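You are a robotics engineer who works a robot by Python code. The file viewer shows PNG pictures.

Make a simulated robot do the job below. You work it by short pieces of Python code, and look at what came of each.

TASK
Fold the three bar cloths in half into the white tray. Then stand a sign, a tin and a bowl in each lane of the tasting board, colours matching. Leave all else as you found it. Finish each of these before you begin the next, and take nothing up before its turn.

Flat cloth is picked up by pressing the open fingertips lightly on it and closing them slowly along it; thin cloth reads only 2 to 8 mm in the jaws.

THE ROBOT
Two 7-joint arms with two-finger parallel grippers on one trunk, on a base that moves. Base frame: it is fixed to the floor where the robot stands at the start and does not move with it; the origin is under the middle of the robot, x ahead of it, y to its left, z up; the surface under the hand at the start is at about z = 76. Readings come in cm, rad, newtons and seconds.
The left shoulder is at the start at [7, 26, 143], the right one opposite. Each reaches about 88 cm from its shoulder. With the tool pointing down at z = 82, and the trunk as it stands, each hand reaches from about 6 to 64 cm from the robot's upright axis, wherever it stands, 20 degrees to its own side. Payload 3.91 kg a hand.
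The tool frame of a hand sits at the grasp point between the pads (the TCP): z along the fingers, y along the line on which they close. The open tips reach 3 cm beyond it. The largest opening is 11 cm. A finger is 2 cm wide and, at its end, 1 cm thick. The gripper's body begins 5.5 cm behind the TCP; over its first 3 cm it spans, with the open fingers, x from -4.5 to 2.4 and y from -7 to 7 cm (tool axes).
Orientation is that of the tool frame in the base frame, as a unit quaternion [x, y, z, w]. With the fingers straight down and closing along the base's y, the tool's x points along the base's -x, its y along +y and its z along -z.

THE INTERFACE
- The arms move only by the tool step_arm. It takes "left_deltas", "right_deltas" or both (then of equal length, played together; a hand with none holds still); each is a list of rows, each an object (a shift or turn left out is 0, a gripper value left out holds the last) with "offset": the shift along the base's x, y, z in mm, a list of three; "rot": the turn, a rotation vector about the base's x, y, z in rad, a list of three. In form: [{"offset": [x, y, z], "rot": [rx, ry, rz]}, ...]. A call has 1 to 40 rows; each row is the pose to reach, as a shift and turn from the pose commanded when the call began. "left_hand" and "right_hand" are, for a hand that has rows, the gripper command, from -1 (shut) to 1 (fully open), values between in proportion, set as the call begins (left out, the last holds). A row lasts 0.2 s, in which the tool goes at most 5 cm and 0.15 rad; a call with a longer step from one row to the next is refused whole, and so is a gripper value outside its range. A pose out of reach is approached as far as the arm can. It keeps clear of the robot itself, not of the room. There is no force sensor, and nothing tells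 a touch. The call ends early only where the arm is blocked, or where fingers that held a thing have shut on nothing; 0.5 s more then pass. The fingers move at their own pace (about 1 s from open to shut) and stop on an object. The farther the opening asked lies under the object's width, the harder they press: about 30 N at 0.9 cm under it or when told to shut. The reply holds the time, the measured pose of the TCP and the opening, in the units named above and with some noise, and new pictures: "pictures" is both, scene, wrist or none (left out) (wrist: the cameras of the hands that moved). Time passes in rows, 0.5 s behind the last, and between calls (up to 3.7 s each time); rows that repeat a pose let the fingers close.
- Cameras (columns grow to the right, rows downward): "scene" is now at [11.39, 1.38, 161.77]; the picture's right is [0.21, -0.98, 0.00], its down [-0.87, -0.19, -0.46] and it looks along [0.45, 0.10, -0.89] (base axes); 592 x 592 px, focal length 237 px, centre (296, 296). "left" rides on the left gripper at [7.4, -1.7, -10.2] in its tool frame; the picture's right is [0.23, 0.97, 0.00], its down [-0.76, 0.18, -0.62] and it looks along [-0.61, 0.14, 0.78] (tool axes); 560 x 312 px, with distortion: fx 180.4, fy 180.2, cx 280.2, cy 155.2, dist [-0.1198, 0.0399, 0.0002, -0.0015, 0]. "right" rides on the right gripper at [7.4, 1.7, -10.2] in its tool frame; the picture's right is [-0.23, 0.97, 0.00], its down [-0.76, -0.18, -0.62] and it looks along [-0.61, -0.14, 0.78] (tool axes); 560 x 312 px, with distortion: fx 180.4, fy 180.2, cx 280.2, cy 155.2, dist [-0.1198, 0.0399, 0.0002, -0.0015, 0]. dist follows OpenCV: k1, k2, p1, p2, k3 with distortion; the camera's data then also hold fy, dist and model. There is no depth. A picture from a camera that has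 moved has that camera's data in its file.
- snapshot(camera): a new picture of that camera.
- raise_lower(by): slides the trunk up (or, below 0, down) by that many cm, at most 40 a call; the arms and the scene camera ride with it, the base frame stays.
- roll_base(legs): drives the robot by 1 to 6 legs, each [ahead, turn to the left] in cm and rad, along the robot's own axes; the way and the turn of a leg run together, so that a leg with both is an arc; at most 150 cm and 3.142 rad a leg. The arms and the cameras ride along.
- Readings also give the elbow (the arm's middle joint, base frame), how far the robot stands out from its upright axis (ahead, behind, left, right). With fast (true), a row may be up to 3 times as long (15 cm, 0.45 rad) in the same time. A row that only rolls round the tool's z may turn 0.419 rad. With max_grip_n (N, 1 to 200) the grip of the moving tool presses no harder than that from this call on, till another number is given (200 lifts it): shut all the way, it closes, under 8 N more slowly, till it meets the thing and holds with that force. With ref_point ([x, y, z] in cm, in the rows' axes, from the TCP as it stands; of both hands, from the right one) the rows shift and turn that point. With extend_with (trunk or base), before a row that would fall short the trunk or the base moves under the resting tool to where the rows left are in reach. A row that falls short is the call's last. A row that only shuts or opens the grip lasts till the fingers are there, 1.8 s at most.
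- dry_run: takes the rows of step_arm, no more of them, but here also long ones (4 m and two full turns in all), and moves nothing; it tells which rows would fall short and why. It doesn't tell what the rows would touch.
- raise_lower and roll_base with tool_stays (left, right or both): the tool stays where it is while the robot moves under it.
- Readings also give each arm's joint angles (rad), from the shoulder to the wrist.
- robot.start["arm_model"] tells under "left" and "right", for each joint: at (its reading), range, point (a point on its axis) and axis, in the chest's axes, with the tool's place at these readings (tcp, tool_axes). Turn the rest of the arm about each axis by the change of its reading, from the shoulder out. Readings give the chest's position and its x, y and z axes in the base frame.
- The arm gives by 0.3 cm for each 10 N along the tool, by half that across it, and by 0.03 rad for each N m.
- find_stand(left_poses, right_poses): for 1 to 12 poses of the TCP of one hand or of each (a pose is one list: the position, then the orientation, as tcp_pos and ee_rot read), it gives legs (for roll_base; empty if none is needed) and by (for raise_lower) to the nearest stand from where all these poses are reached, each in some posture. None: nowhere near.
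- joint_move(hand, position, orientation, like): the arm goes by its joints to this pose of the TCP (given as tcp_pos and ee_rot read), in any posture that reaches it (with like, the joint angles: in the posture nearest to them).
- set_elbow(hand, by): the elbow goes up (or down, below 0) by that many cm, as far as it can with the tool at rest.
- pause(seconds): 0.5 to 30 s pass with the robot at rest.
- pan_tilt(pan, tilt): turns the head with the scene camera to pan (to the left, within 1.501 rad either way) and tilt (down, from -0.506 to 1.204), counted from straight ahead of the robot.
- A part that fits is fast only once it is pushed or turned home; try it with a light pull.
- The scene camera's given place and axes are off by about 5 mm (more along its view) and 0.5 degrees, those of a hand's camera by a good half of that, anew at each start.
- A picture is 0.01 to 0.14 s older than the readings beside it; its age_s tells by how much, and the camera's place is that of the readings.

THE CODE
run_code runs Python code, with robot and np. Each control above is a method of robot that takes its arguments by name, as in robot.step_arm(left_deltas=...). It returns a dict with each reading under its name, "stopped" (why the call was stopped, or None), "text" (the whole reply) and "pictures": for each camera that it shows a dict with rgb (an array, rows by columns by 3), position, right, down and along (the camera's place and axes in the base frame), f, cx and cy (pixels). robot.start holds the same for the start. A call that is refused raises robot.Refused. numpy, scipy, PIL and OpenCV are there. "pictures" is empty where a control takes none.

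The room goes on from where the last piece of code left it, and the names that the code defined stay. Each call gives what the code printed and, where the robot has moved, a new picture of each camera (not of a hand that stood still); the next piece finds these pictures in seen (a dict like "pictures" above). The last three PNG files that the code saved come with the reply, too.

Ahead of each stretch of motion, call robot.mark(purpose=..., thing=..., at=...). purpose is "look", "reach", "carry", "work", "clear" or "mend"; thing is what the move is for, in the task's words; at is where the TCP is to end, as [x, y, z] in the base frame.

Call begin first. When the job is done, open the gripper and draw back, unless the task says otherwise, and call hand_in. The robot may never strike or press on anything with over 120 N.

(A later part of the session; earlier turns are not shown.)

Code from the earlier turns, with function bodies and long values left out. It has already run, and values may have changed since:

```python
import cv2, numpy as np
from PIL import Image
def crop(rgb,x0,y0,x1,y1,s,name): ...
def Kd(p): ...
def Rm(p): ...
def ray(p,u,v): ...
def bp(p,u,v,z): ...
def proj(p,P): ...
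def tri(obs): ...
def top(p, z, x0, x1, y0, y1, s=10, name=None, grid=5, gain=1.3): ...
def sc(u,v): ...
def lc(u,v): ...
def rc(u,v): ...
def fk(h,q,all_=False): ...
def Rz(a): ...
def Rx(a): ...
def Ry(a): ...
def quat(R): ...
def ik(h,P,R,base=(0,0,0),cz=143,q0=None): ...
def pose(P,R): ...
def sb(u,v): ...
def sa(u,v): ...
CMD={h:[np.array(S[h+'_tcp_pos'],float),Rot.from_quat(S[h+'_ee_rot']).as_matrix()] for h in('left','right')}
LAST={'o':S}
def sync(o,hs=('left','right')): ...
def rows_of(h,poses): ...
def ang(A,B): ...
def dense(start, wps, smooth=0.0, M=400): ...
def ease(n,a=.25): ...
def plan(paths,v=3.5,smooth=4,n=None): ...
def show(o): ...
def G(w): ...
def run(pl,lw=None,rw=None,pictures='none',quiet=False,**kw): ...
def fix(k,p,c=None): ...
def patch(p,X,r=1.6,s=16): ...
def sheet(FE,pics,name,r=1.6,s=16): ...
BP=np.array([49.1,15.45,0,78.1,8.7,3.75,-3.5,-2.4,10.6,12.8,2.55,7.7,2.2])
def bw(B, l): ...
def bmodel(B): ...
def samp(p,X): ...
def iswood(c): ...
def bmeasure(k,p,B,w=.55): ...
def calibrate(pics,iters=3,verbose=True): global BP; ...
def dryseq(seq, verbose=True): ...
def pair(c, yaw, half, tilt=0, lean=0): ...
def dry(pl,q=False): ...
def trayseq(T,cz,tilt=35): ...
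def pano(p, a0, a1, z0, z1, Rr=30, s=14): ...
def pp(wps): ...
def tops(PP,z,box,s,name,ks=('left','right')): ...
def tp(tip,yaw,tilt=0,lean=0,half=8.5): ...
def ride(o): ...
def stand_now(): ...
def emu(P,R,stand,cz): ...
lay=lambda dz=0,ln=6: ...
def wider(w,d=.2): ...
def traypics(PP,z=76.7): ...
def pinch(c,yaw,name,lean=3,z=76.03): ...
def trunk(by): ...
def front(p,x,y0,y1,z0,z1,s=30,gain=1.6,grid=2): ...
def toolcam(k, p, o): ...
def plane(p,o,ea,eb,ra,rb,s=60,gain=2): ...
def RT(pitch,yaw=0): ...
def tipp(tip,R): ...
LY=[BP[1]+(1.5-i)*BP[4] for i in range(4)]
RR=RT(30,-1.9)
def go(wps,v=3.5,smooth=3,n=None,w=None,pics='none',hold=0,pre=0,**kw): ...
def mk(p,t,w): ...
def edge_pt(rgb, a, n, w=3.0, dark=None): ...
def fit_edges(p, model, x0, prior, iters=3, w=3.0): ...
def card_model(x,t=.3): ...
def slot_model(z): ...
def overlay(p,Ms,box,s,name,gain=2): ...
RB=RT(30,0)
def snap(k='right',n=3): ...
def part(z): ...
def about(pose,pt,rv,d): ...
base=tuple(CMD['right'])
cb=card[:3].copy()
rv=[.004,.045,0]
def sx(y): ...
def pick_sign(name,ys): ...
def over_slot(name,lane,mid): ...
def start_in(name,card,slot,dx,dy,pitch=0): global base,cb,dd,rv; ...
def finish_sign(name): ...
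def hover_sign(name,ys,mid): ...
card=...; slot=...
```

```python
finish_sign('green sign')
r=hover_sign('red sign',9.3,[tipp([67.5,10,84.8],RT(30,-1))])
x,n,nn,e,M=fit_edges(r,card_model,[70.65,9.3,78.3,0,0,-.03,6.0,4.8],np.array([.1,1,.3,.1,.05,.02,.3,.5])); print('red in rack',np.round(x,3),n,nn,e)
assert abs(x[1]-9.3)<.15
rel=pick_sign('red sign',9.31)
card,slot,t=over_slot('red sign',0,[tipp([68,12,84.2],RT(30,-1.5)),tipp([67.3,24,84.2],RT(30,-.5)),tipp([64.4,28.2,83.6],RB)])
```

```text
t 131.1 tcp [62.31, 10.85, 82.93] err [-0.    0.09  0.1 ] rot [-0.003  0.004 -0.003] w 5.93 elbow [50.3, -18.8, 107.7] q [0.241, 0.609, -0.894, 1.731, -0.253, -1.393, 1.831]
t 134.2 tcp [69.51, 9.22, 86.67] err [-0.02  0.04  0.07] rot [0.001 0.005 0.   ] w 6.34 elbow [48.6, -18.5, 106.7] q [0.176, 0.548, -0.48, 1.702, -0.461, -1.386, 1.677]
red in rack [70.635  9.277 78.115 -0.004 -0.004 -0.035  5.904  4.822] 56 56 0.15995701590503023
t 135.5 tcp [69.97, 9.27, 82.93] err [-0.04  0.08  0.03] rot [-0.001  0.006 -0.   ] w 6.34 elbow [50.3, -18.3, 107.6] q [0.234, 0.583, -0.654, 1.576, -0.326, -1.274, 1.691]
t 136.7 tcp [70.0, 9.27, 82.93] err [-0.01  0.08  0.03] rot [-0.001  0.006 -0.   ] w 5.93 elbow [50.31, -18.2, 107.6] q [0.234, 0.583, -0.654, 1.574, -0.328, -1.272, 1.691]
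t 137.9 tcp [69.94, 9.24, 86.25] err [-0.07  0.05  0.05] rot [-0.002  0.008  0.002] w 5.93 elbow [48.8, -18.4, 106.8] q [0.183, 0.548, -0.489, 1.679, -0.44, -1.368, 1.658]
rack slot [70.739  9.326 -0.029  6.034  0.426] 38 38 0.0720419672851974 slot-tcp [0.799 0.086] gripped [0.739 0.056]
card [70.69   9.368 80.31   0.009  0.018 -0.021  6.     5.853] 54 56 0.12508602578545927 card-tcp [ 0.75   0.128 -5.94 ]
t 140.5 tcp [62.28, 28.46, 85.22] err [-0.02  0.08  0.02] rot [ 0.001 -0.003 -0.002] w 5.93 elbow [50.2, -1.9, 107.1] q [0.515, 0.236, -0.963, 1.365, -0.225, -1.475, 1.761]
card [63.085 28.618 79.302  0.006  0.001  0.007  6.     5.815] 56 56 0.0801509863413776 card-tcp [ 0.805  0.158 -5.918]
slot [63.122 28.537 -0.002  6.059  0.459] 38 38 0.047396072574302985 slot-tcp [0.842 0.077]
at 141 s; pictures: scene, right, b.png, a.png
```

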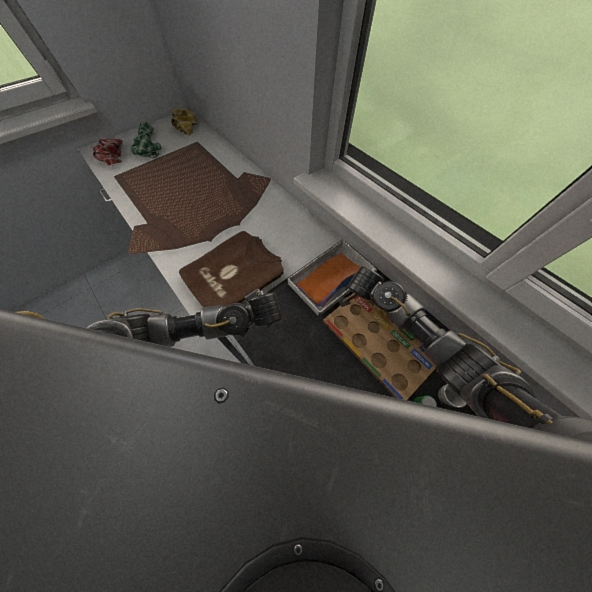

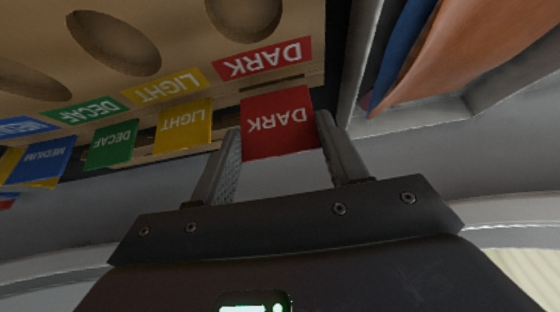

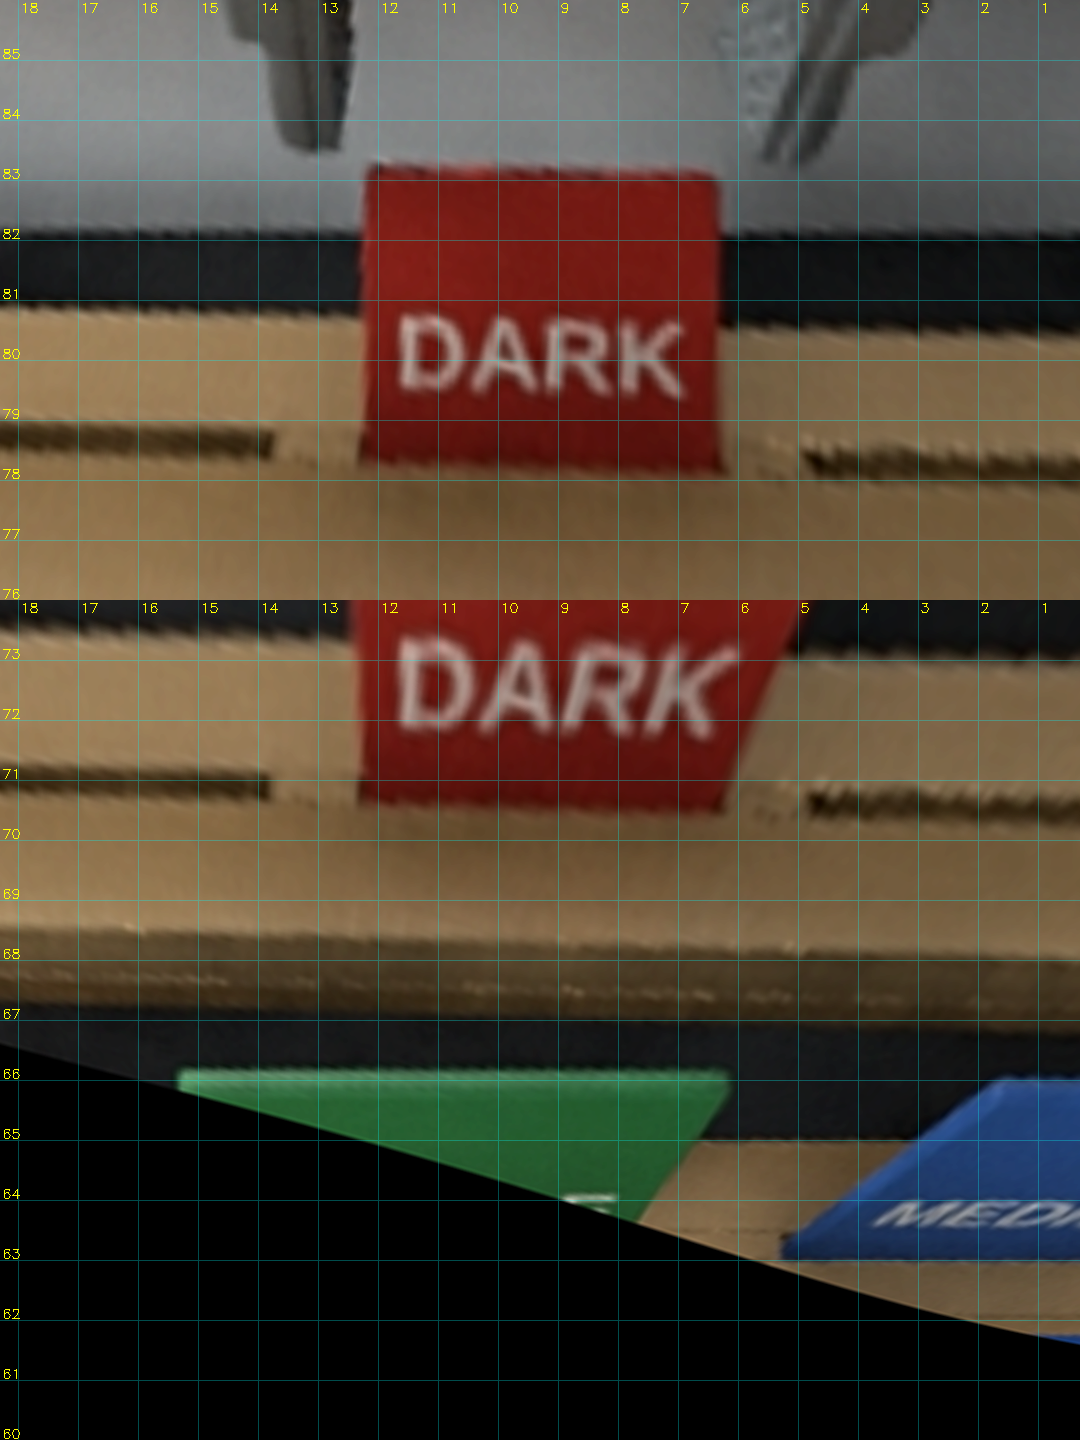

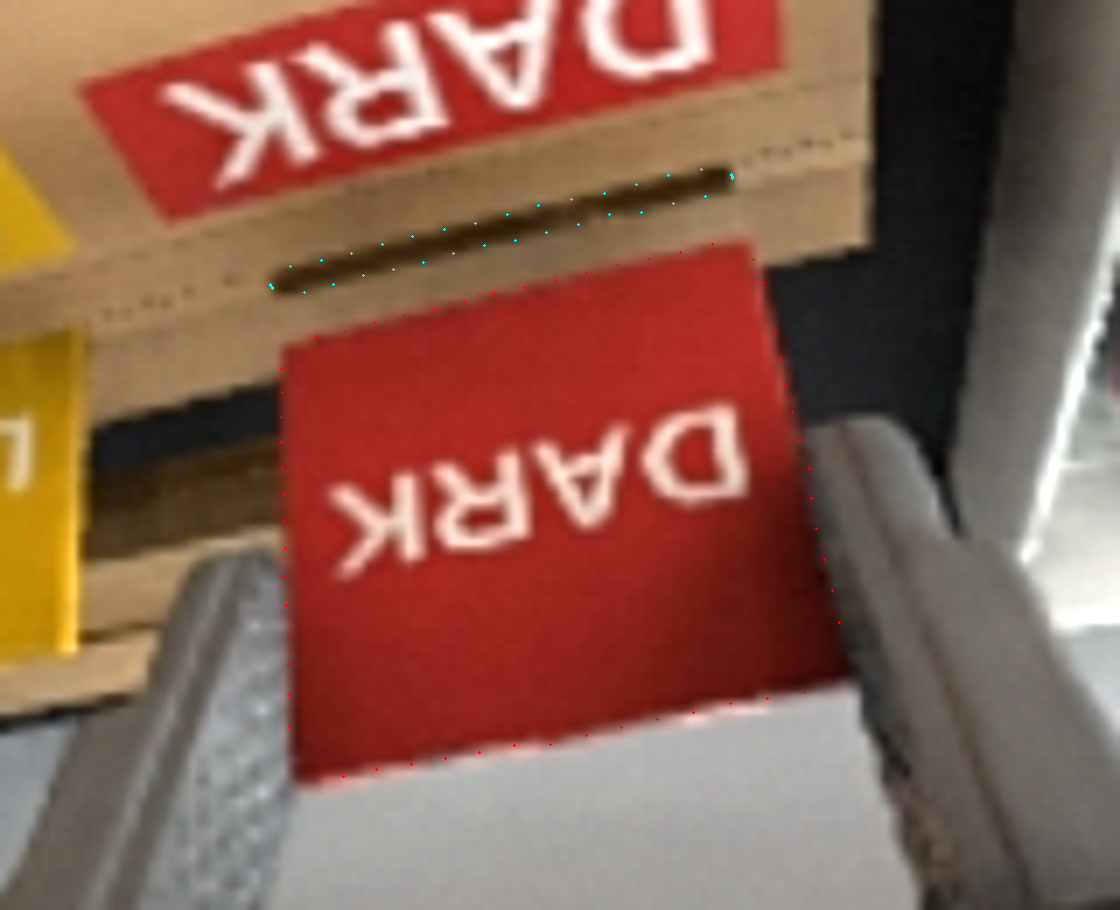

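```python
start_in('red sign',card,slot,.06,-.06)
```

```text
[62.34, 28.42, 83.78] [-0.02  0.07  0.09] 5.93
shift of the sign in the picture [0.05 0.6 ]
at 142 s; pictures: scene, right, a.png
```

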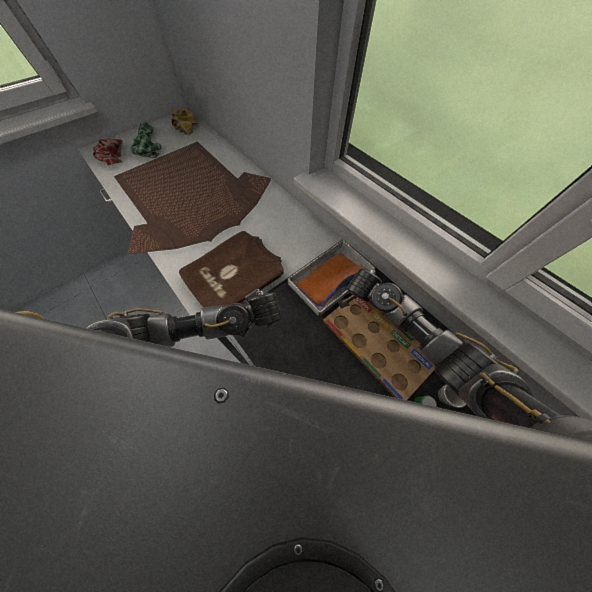

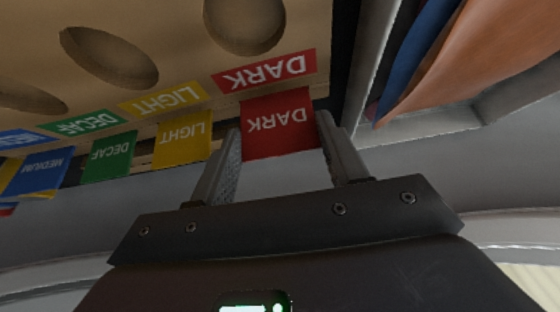

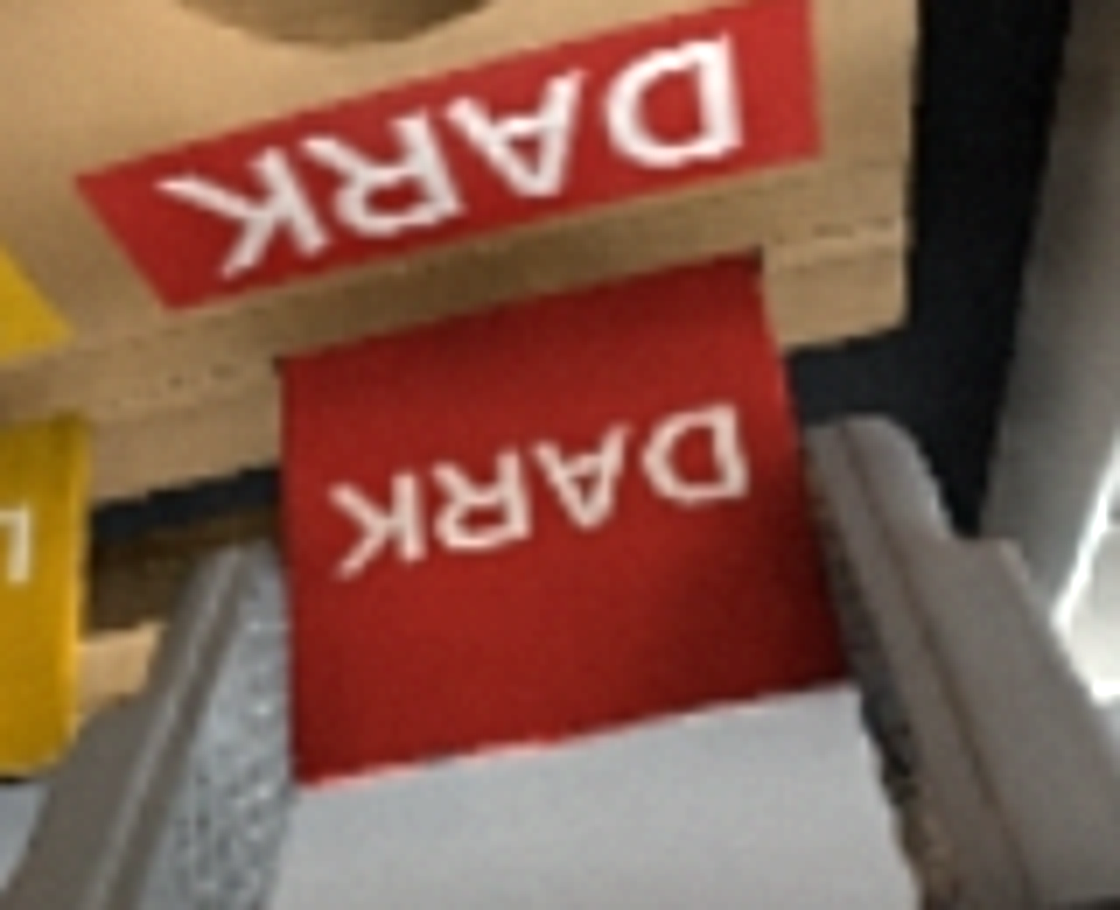

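```python
finish_sign('red sign')
R20=RT(20)
h=tipp([66.6,-6.7,84.3],R20); mk('reach','yellow tin',h)
o=go([tipp([64.5,22,86],RT(28)),tipp([65.5,-1,86],RT(22)),h],v=4,smooth=4,w=5.6)
pt,_=snap(); r=fix('right',pt)
Image.fromarray(np.hstack([top(r,81.8,52,76,-28,0,30,grid=1,gain=1.6)])).save('b.png')
crop(pt['rgb'],40,0,360,200,4,'a.png')
```

```text
t 143.0 tcp [62.35, 28.41, 82.95] err [-0.01  0.06  0.06] rot [ 0.001  0.002 -0.002] w 5.93 elbow [50.4, -1.2, 107.4] q [0.538, 0.227, -1.009, 1.278, -0.279, -1.412, 1.855]
t 147.5 tcp [65.52, -6.64, 87.13] err [-0.05  0.06  0.01] rot [-0.002 -0.001 -0.   ] w 5.73 elbow [30.2, -12.4, 100.9] q [-0.124, 0.01, 0.656, 1.927, -0.707, -1.457, 0.745]
at 148 s; pictures: scene, right, b.png, a.png
```

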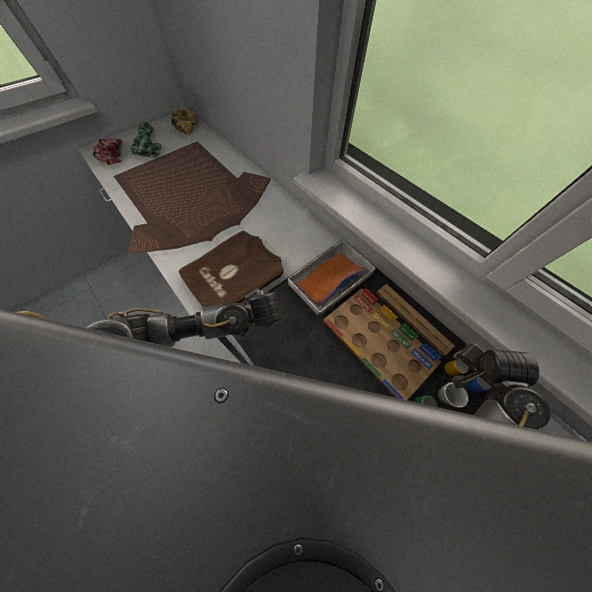

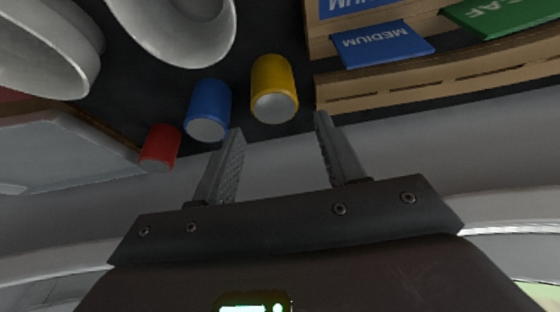

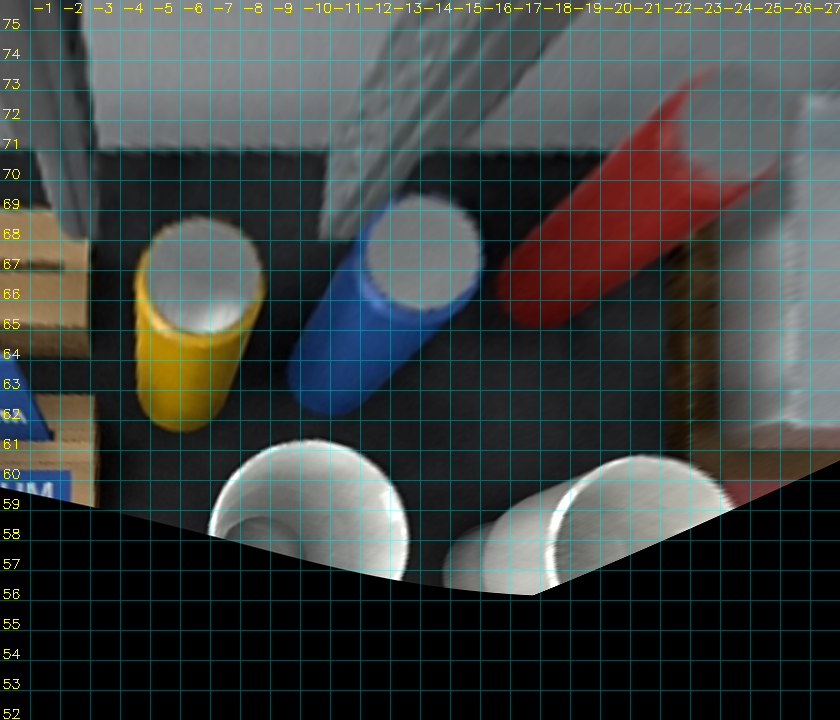

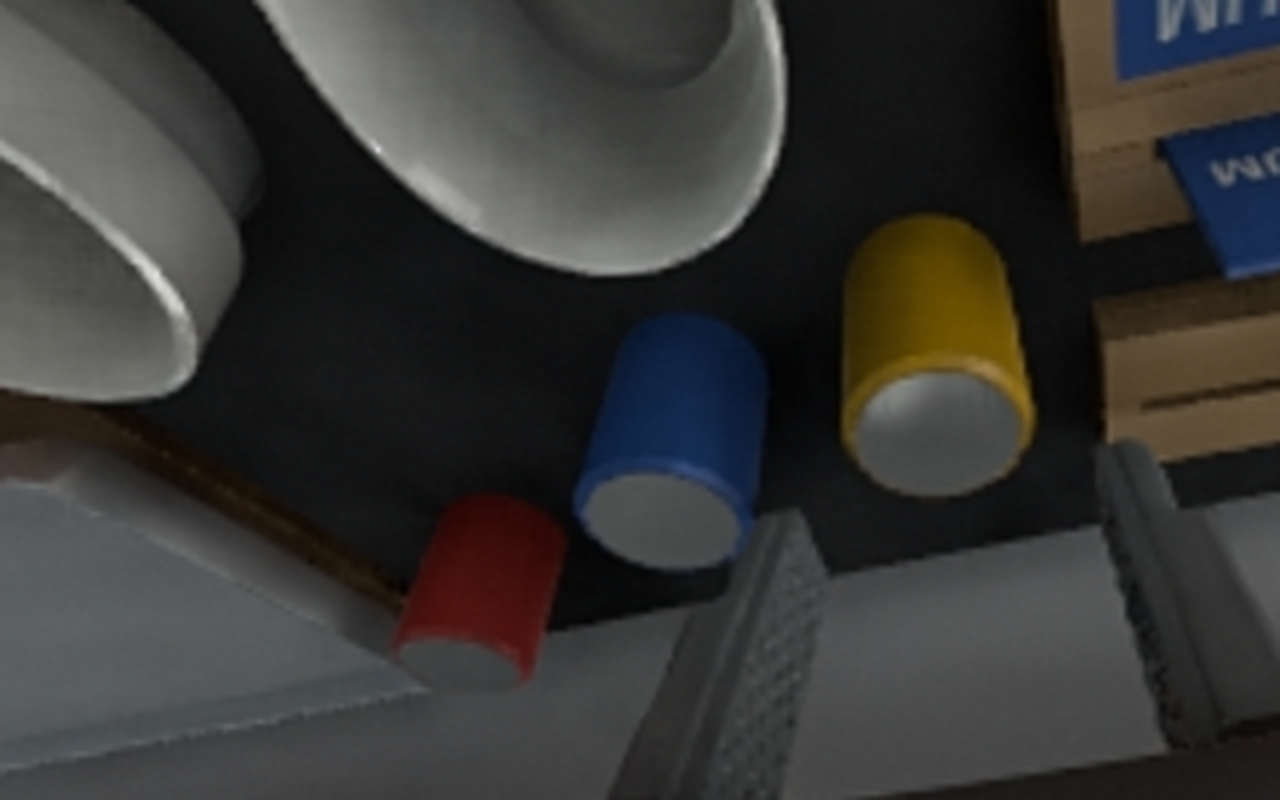

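```python
def circ_model(z,a0=0,a1=360,n=36,dark=False):
    def m(x):
        t=np.radians(np.linspace(a0,a1,n,endpoint=False)); N=np.stack([np.cos(t),np.sin(t),0*t],1)
        return np.array([x[0],x[1],z])+x[2]*N,np.stack([-np.sin(t),np.cos(t),0*t],1),(N if dark else None)
    return m
def tin_model(cam):
    def m(x):
        # x,y,z of the foot centre, R, lid r, height
        P=[];Tg=[]; c=x[:3]; d=cam[:2]-c[:2]; a=np.arctan2(d[1],d[0]); b=np.arccos(x[3]/np.linalg.norm(d))
        for t in np.linspace(0,2*np.pi,24,endpoint=False):
            P.append(c+[x[4]*np.cos(t),x[4]*np.sin(t),x[5]]); Tg.append([-np.sin(t),np.cos(t),0])
        for t in a+np.linspace(-1.1,1.1,14):
            P.append(c+[(x[3]-.05)*np.cos(t),(x[3]-.05)*np.sin(t),.05]); Tg.append([-np.sin(t),np.cos(t),0])
        for s in(-1,1):
            for z in np.linspace(.5,2.7,7): P.append(c+[x[3]*np.cos(a+s*b),x[3]*np.sin(a+s*b),z]); Tg.append([0,0,1])
        return np.array(P),np.array(Tg,float),None
    return m
r=fix('right',pt)
TIN={}
for nm,c in(('yellow',(66.8,-6.75)),('blue',(67.6,-14.1)),('red',(71.9,-24.3))):
    x,n,nn,e,M=fit_edges(r,tin_model(r['position']),[*c,76.1,2.1,1.93,5.7],np.array([1,1,.001,.2,.2,.3]),w=2.5); print(nm,np.round(x,3),n,nn,e); TIN[nm]=x
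TS=TIN['yellow'][3:].copy()
HX=BP[0]+BP[11]
def pick_tin(name,c,R,zt=79.3):
    ax=R[:,2]; tip=np.array([c[0],c[1],80.5])+ax*(80.5-zt)/-ax[2]-.15*R[:,1]
    g=tipp(tip,R); mk('reach',name,g)
    o=go([(g[0]+[0,0,3.2],R),g],n=6,smooth=1)
    o=go([g],n=2,smooth=0,w=0,max_grip_n=15,hold=1,pics='wrist'); t=np.array(o['right_tcp_pos']); r=fix('right',o['pictures']['right'])
    assert 3.8<o['right_grip_width']<4.5
    x,n,nn,e,M=fit_edges(r,tin_model(r['position']),[*c[:2],76.1,*TS],np.array([1,1,.001,.001,.001,.001]),w=3); print('on the table',np.round(x,3),n,nn,e,'tin-tcp',np.round(x[:3]-t,3))
    overlay(r,[(M,(255,0,0))],(200,40,360,170),6,'b.png')
    return g,x[:3]-t
def over_hole(name,g,off,lane,mids,R=None):
    R=g[1] if R is None else R; off=R@g[1].T@off
    u=(np.array([HX,LY[lane],79.3])-off-[0,.05,.05],R); mk('carry',name,u)
    o=go([(g[0]+[0,0,8],g[1])]+mids+[(u[0]+[0,0,4.5],R),u],v=4,smooth=4); t=np.array(o['right_tcp_pos'])
    p,_=snap(); r=fix('right',p)
    x,n,nn,e,M=fit_edges(r,tin_model(r['position']),[*(t+off),*TS],np.array([1,1,1,.001,.001,.001]),w=2.5); print('in hand',np.round(x,3),n,nn,e,'by the grip',np.round(t+off,3))
    d=r['position'][:2]-[HX,LY[lane]]; a=np.degrees(np.arctan2(d[1],d[0]))
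    hx,n,nn,e,M2=fit_edges(r,circ_model(78.15,a-75,a+80,24),[HX,LY[lane],2.26],np.array([1,1,.02])); print('hole',np.round(hx,3),n,nn,e)
    overlay(r,[(M,(255,0,0)),(M2,(0,255,255))],(200,30,360,170),6,'a.png')
    return x,hx,t+off
g,off=pick_tin('yellow tin',TIN['yellow'],R20)
x,hx,tg=over_hole('yellow tin',g,off,1,[(np.array([58,8,90.2]),R20)])
```

```text
yellow [66.668 -6.697 76.1    2.198  1.922  5.87 ] 52 52 0.17933196883775412
blue [ 67.425 -14.     76.1     2.17    1.874   5.857] 52 52 0.11328226734284445
red [ 71.693 -24.271  76.1     2.162   1.939   5.853] 50 52 0.10913495273718396
t 149.2 tcp [66.09, -6.76, 82.16] err [0.01 0.09 0.04] rot [-0.004 -0.001 -0.001] w 5.73 elbow [31.9, -19.2, 102.1] q [-0.216, 0.199, 0.386, 1.765, -0.482, -1.269, 0.848]
t 150.7 tcp [66.11, -6.76, 82.2] err [0.03 0.09 0.08] rot [-0.004 -0.001 -0.001] w 4.2 elbow [31.9, -19.1, 102.1] q [-0.215, 0.197, 0.389, 1.766, -0.485, -1.271, 0.848]
on the table [66.762 -6.665 76.1    2.198  1.922  5.87 ] 52 52 0.2466330124387648 tin-tcp [ 0.652  0.095 -6.1  ]
t 153.9 tcp [56.27, 19.59, 85.43] err [0.01 0.06 0.08] rot [-0.002 -0.001 -0.002] w 4.2 elbow [42.41, -8.7, 102.7] q [0.185, 0.22, -0.475, 1.688, -0.798, -1.621, 1.927]
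in hand [56.941 19.695 79.32   2.198  1.922  5.87 ] 52 52 0.21062824523019605 by the grip [56.922 19.685 79.33 ]
hole [56.863 19.716  2.248] 24 24 0.1076426146252235
at 154 s; pictures: scene, right, b.png, a.png
```

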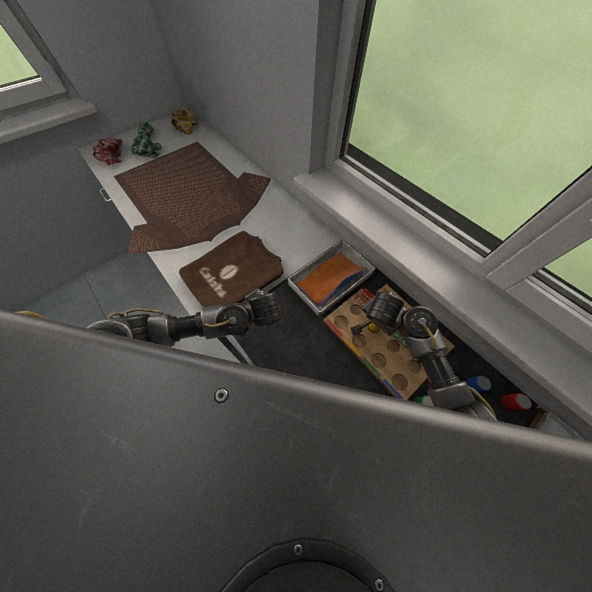

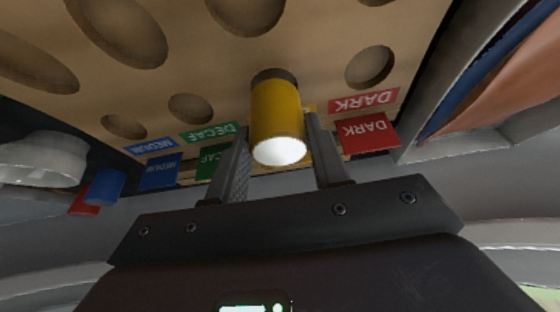

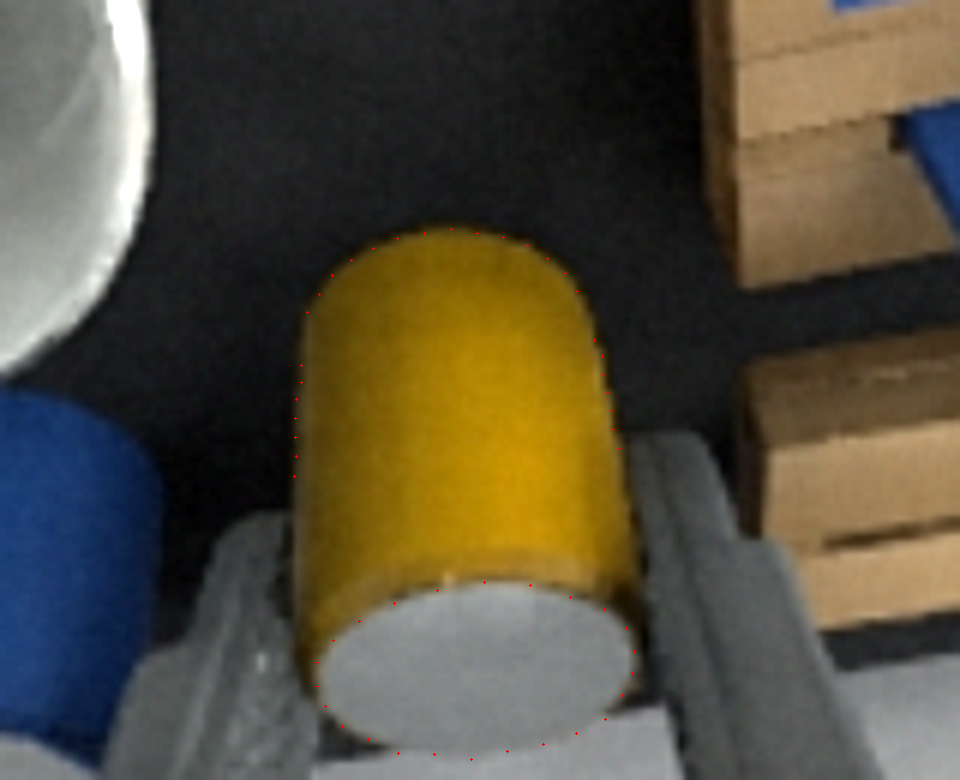

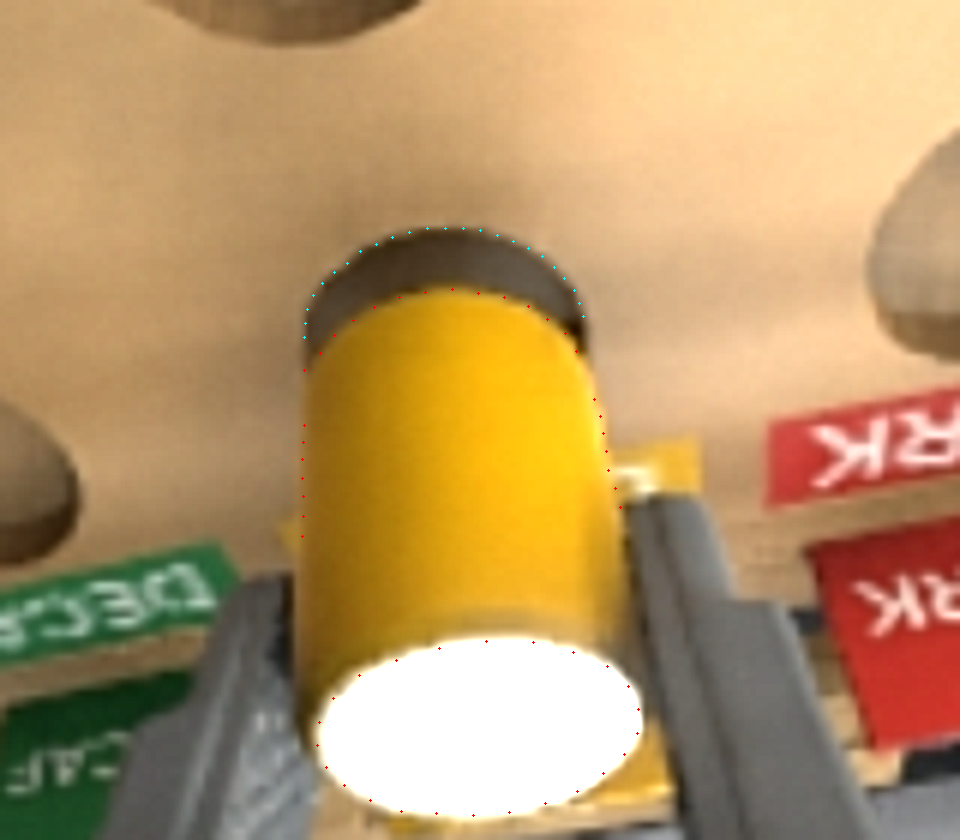

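```python
def lower_in(name,dx,dy,steps):
    b=tuple(CMD['right']); R=b[1]; rows=[(b[0]+[dx,dy,-s],R) for s in steps]; mk('carry',name,rows[-1])
    o=run({'right':rows},quiet=True); print(o['right_tcp_pos'],'err',np.round(np.array(o['right_tcp_pos'])-CMD['right'][0],2),o['right_grip_width'])
    p,_=snap(n=2); return p
p=lower_in('yellow tin',-.05,.02,[.4,.9,1.3,1.7])
r=fix('right',p); t=np.array(LAST['o']['right_tcp_pos'])
overlay(r,[],(200,30,400,170),6,'a.png',1.5)
top(r,78.15,52,62,23,34,60,'b.png',grid=1); print(r['position'])
```

```text
[56.25, 19.64, 83.69] err [0.04 0.09 0.04] 4.2
[46.09333578 21.63911834 90.42273644]
at 155 s; pictures: scene, right, a.png, b.png
```

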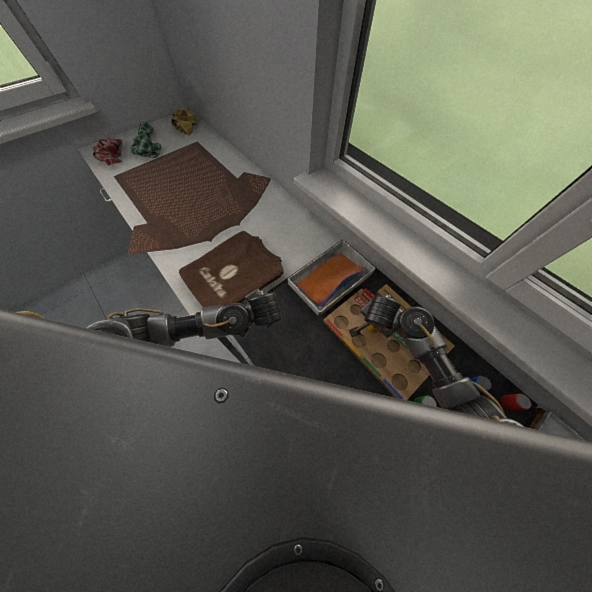

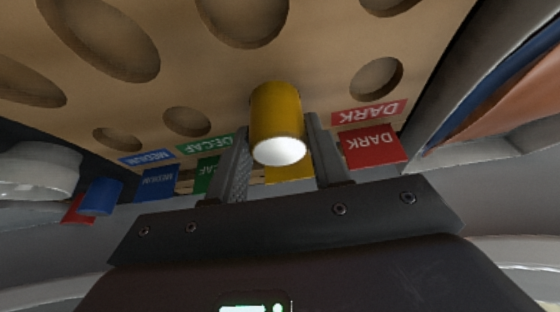

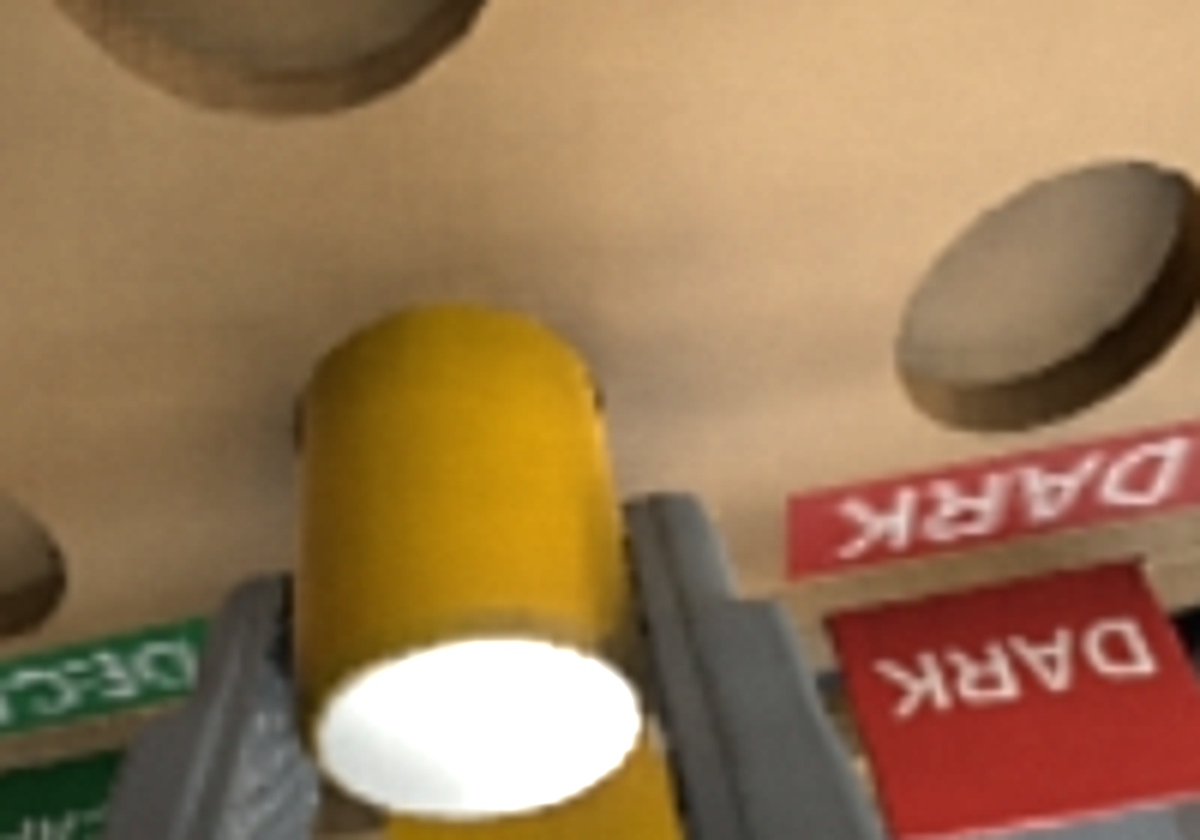

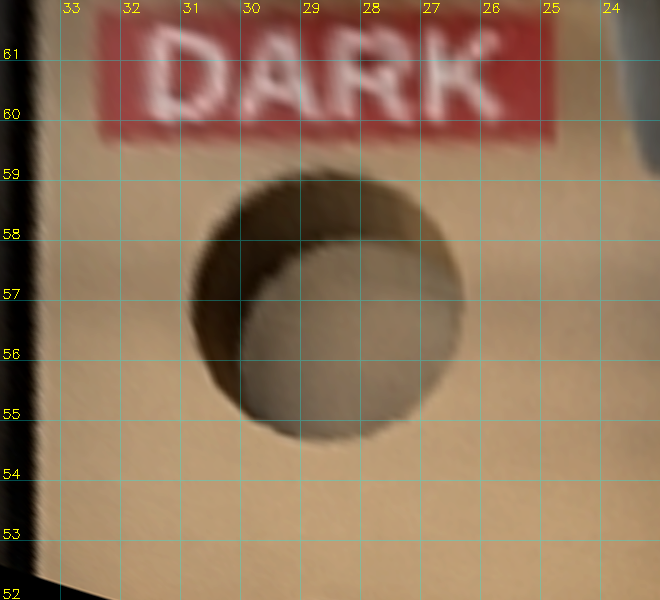

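```python
def set_down(name,d,w,up=4.8):
    b=(CMD['right'][0]+[0,0,-d],CMD['right'][1]); mk('carry',name,b)
    o=go([b],n=2,smooth=0)
    mk('clear',name,(b[0]+[0,0,up],b[1]))
    o=run({'right':[b,(b[0]+[0,0,.5],b[1]),(b[0]+[0,0,2.3],b[1]),(b[0]+[0,0,up],b[1])]},rw=w,quiet=True); assert not o['stopped']
def hover_tin(name,c,R,mids):
    h=tipp([c[0]-.2,c[1]-.1,84.3],R); mk('reach',name,h)
    o=go(mids+[h],v=4,smooth=4)
    p,_=snap(); r=fix('right',p)
    x,n,nn,e,M=fit_edges(r,tin_model(r['position']),[*c[:2],76.1,*TS],np.array([1,1,.001,.001,.001,.001]),w=3); print(name,np.round(x,3),n,nn,e)
    assert np.linalg.norm(x[:2]-c[:2])<.5
    return x
set_down('yellow tin',.62,5.6)
c=hover_tin('blue tin',TIN['blue'],R20,[tipp([60,8,86],R20),tipp([66,-10,85.5],R20)])
g,off=pick_tin('blue tin',c,R20)
x,hx,tg=over_hole('blue tin',g,off,3,[])
```

```text
t 156.0 tcp [56.25, 19.58, 83.05] err [0.04 0.03 0.02] rot [-0.004 -0.003 -0.001] w 4.2 elbow [44.6, -9.4, 103.5] q [0.232, 0.281, -0.611, 1.616, -0.742, -1.531, 2.0]
t 160.6 tcp [66.21, -14.05, 87.21] err [0.01 0.05 0.09] rot [-0.002 -0.003 -0.   ] w 5.59 elbow [32.6, -8.1, 100.8] q [0.026, -0.063, 1.119, 1.876, -1.061, -1.456, 0.613]
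blue tin [ 67.427 -13.923  76.1     2.198   1.922   5.87 ] 50 52 0.22480770098931577
t 162.1 tcp [66.84, -13.97, 82.11] err [ 0.    0.1  -0.01] rot [-0.004 -0.001 -0.001] w 5.59 elbow [30.7, -17.3, 101.6] q [-0.192, 0.117, 0.724, 1.724, -0.672, -1.227, 0.681]
t 163.7 tcp [66.85, -13.99, 82.19] err [0.01 0.08 0.07] rot [-0.004 -0.001 -0.001] w 4.18 elbow [30.8, -17.2, 101.6] q [-0.19, 0.117, 0.728, 1.726, -0.677, -1.23, 0.681]
on the table [ 67.465 -13.901  76.1     2.198   1.922   5.87 ] 52 52 0.21271942037727234 tin-tcp [ 0.615  0.089 -6.09 ]
t 167.3 tcp [56.25, 2.05, 85.36] err [-0.05  0.08  0.02] rot [-0.004 -0.001 -0.001] w 4.18 elbow [34.3, -24.7, 104.3] q [-0.276, 0.412, -0.213, 2.03, -0.244, -1.468, 1.274]
in hand [56.943  2.161 79.201  2.198  1.922  5.87 ] 52 52 0.2061666062189265 by the grip [56.865  2.139 79.27 ]
hole [56.887  2.109  2.267] 24 24 0.09343776017137885
at 167 s; pictures: scene, right, b.png, a.png
```

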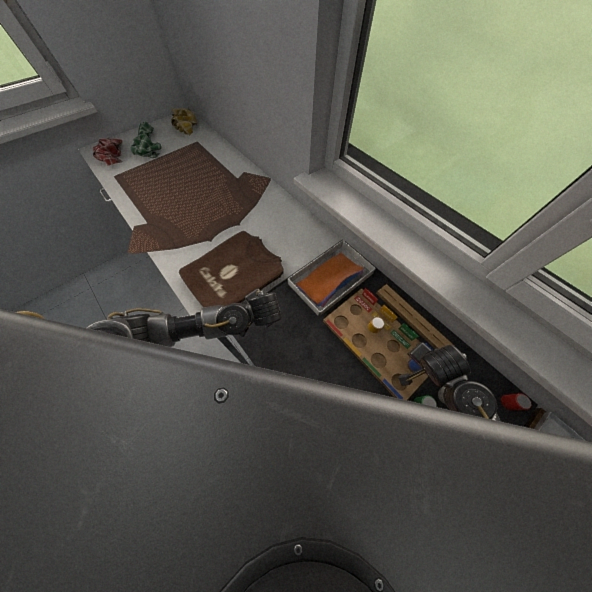

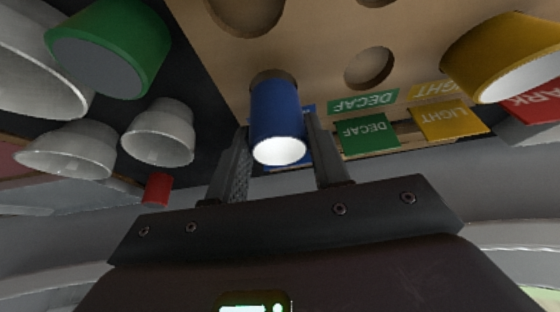

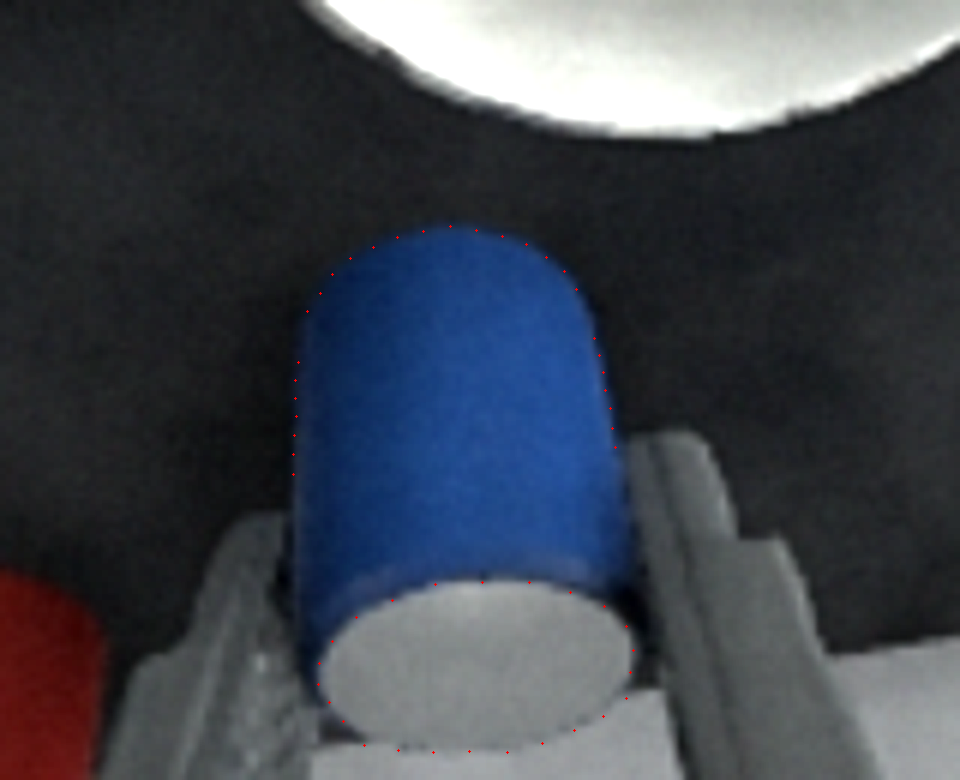

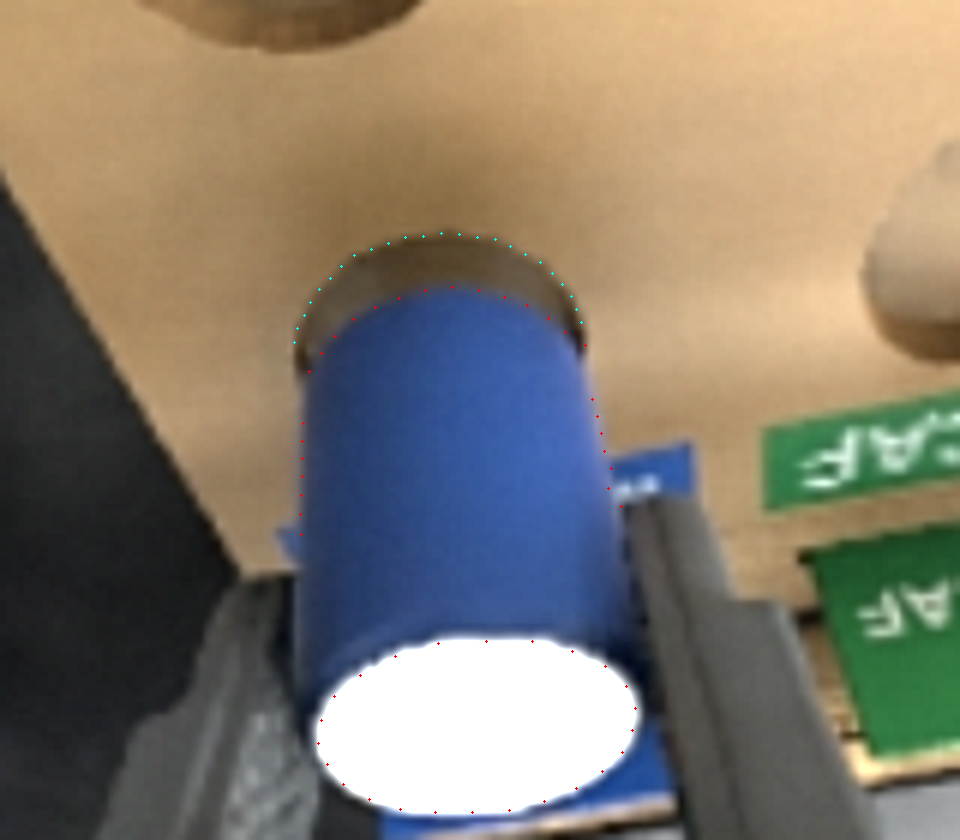

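```python
p=lower_in('blue tin',.04,-.04,[.4,.9,1.3,1.7])
overlay(p,[],(200,30,400,170),5,'a.png',1.5)
R33=RT(33)
dry({'right':[tipp([57.3,2,85.5],R20),tipp([63,-10,86],RT(26)),tipp([71.3,-24.4,84.3],R33),tipp([72.4,-24.4,79.3],R33),tipp([71.5,-24.4,87.3],R33),tipp([60,0,87.5],R33),tipp([57.6,28.4,87.5],R33),tipp([57.6,28.4,80.2],R33)]})
```

```text
[56.35, 1.96, 83.71] err [0.01 0.03 0.07] 4.18
    every row is in reach
at 168 s; pictures: scene, right, a.png
```

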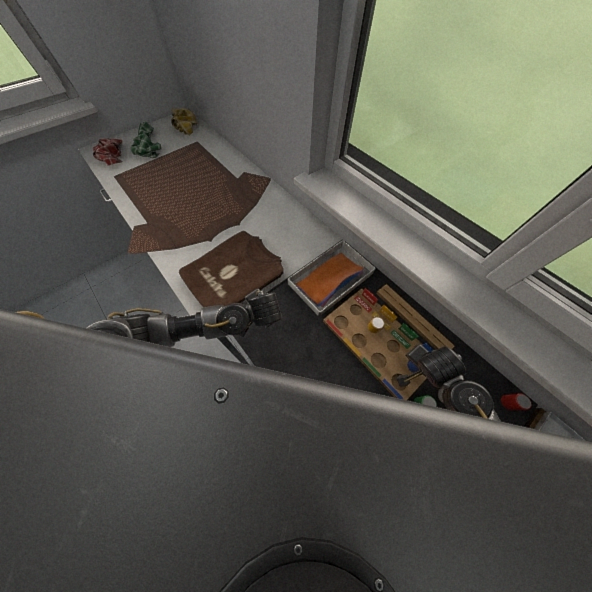

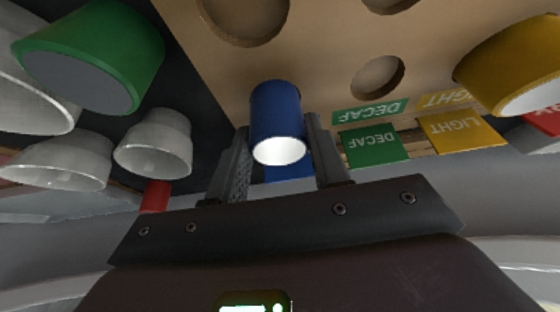

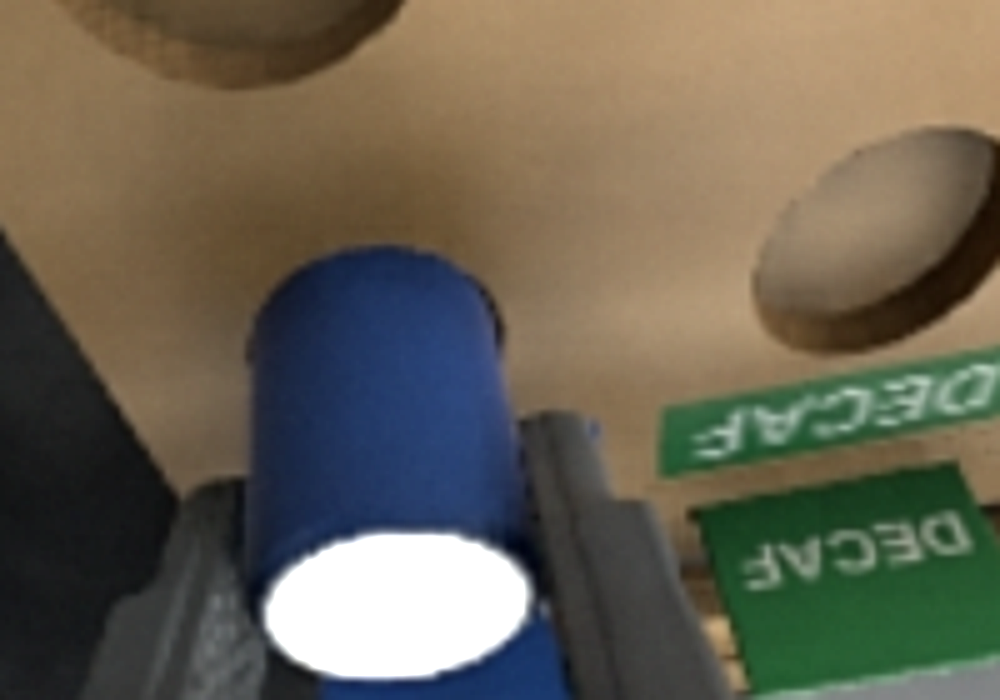

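```python
set_down('blue tin',.6,5.6)
c=hover_tin('red tin',TIN['red'],R33,[tipp([60,-4,86.3],RT(23)),tipp([68,-19,86],RT(31))])
g,off=pick_tin('red tin',c,R33,79.55)
x,hx,tg=over_hole('red tin',g,off,0,[(np.array([60,-5,91]),R33),(np.array([56,22,91]),R33)])
```

```text
t 169.1 tcp [56.38, 1.99, 83.06] err [0.04 0.06 0.02] rot [-0.004 -0.001 -0.001] w 4.18 elbow [36.4, -25.6, 105.0] q [-0.248, 0.475, -0.314, 1.955, -0.199, -1.398, 1.339]
t 173.3 tcp [69.8, -24.3, 86.88] err [-0.06  0.07  0.06] rot [ 0.001 -0.002 -0.002] w 5.59 elbow [32.8, -13.1, 101.0] q [-0.04, 0.04, 1.278, 1.728, -0.887, -1.096, 0.325]
red tin [ 71.679 -24.143  76.1     2.198   1.922   5.87 ] 51 52 0.16745769087607026
t 175.0 tcp [70.63, -24.26, 82.07] err [-0.03  0.03  0.  ] rot [ 0.001 -0.002 -0.002] w 5.59 elbow [32.1, -14.2, 101.1] q [-0.084, 0.056, 1.15, 1.569, -0.616, -0.955, 0.166]
t 176.6 tcp [70.59, -24.21, 82.14] err [-0.07  0.08  0.07] rot [ 0.001 -0.002 -0.002] w 4.18 elbow [32.1, -14.2, 101.1] q [-0.084, 0.054, 1.15, 1.573, -0.618, -0.956, 0.168]
on the table [ 71.651 -24.094  76.1     2.198   1.922   5.87 ] 52 52 0.24944596322855067 tin-tcp [ 1.061  0.116 -6.04 ]
t 183.8 tcp [55.85, 28.38, 85.34] err [-0.    0.09  0.05] rot [ 0.001 -0.002 -0.002] w 4.18 elbow [49.6, -2.0, 106.7] q [0.517, 0.236, -1.22, 1.482, 0.044, -1.597, 1.749]
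in hand [57.025 28.486 79.217  2.198  1.922  5.87 ] 52 52 0.21616748639182176 by the grip [56.911 28.496 79.3  ]
hole [56.815 28.526  2.255] 24 24 0.10776263087251216
at 184 s; pictures: scene, right, b.png, a.png
```

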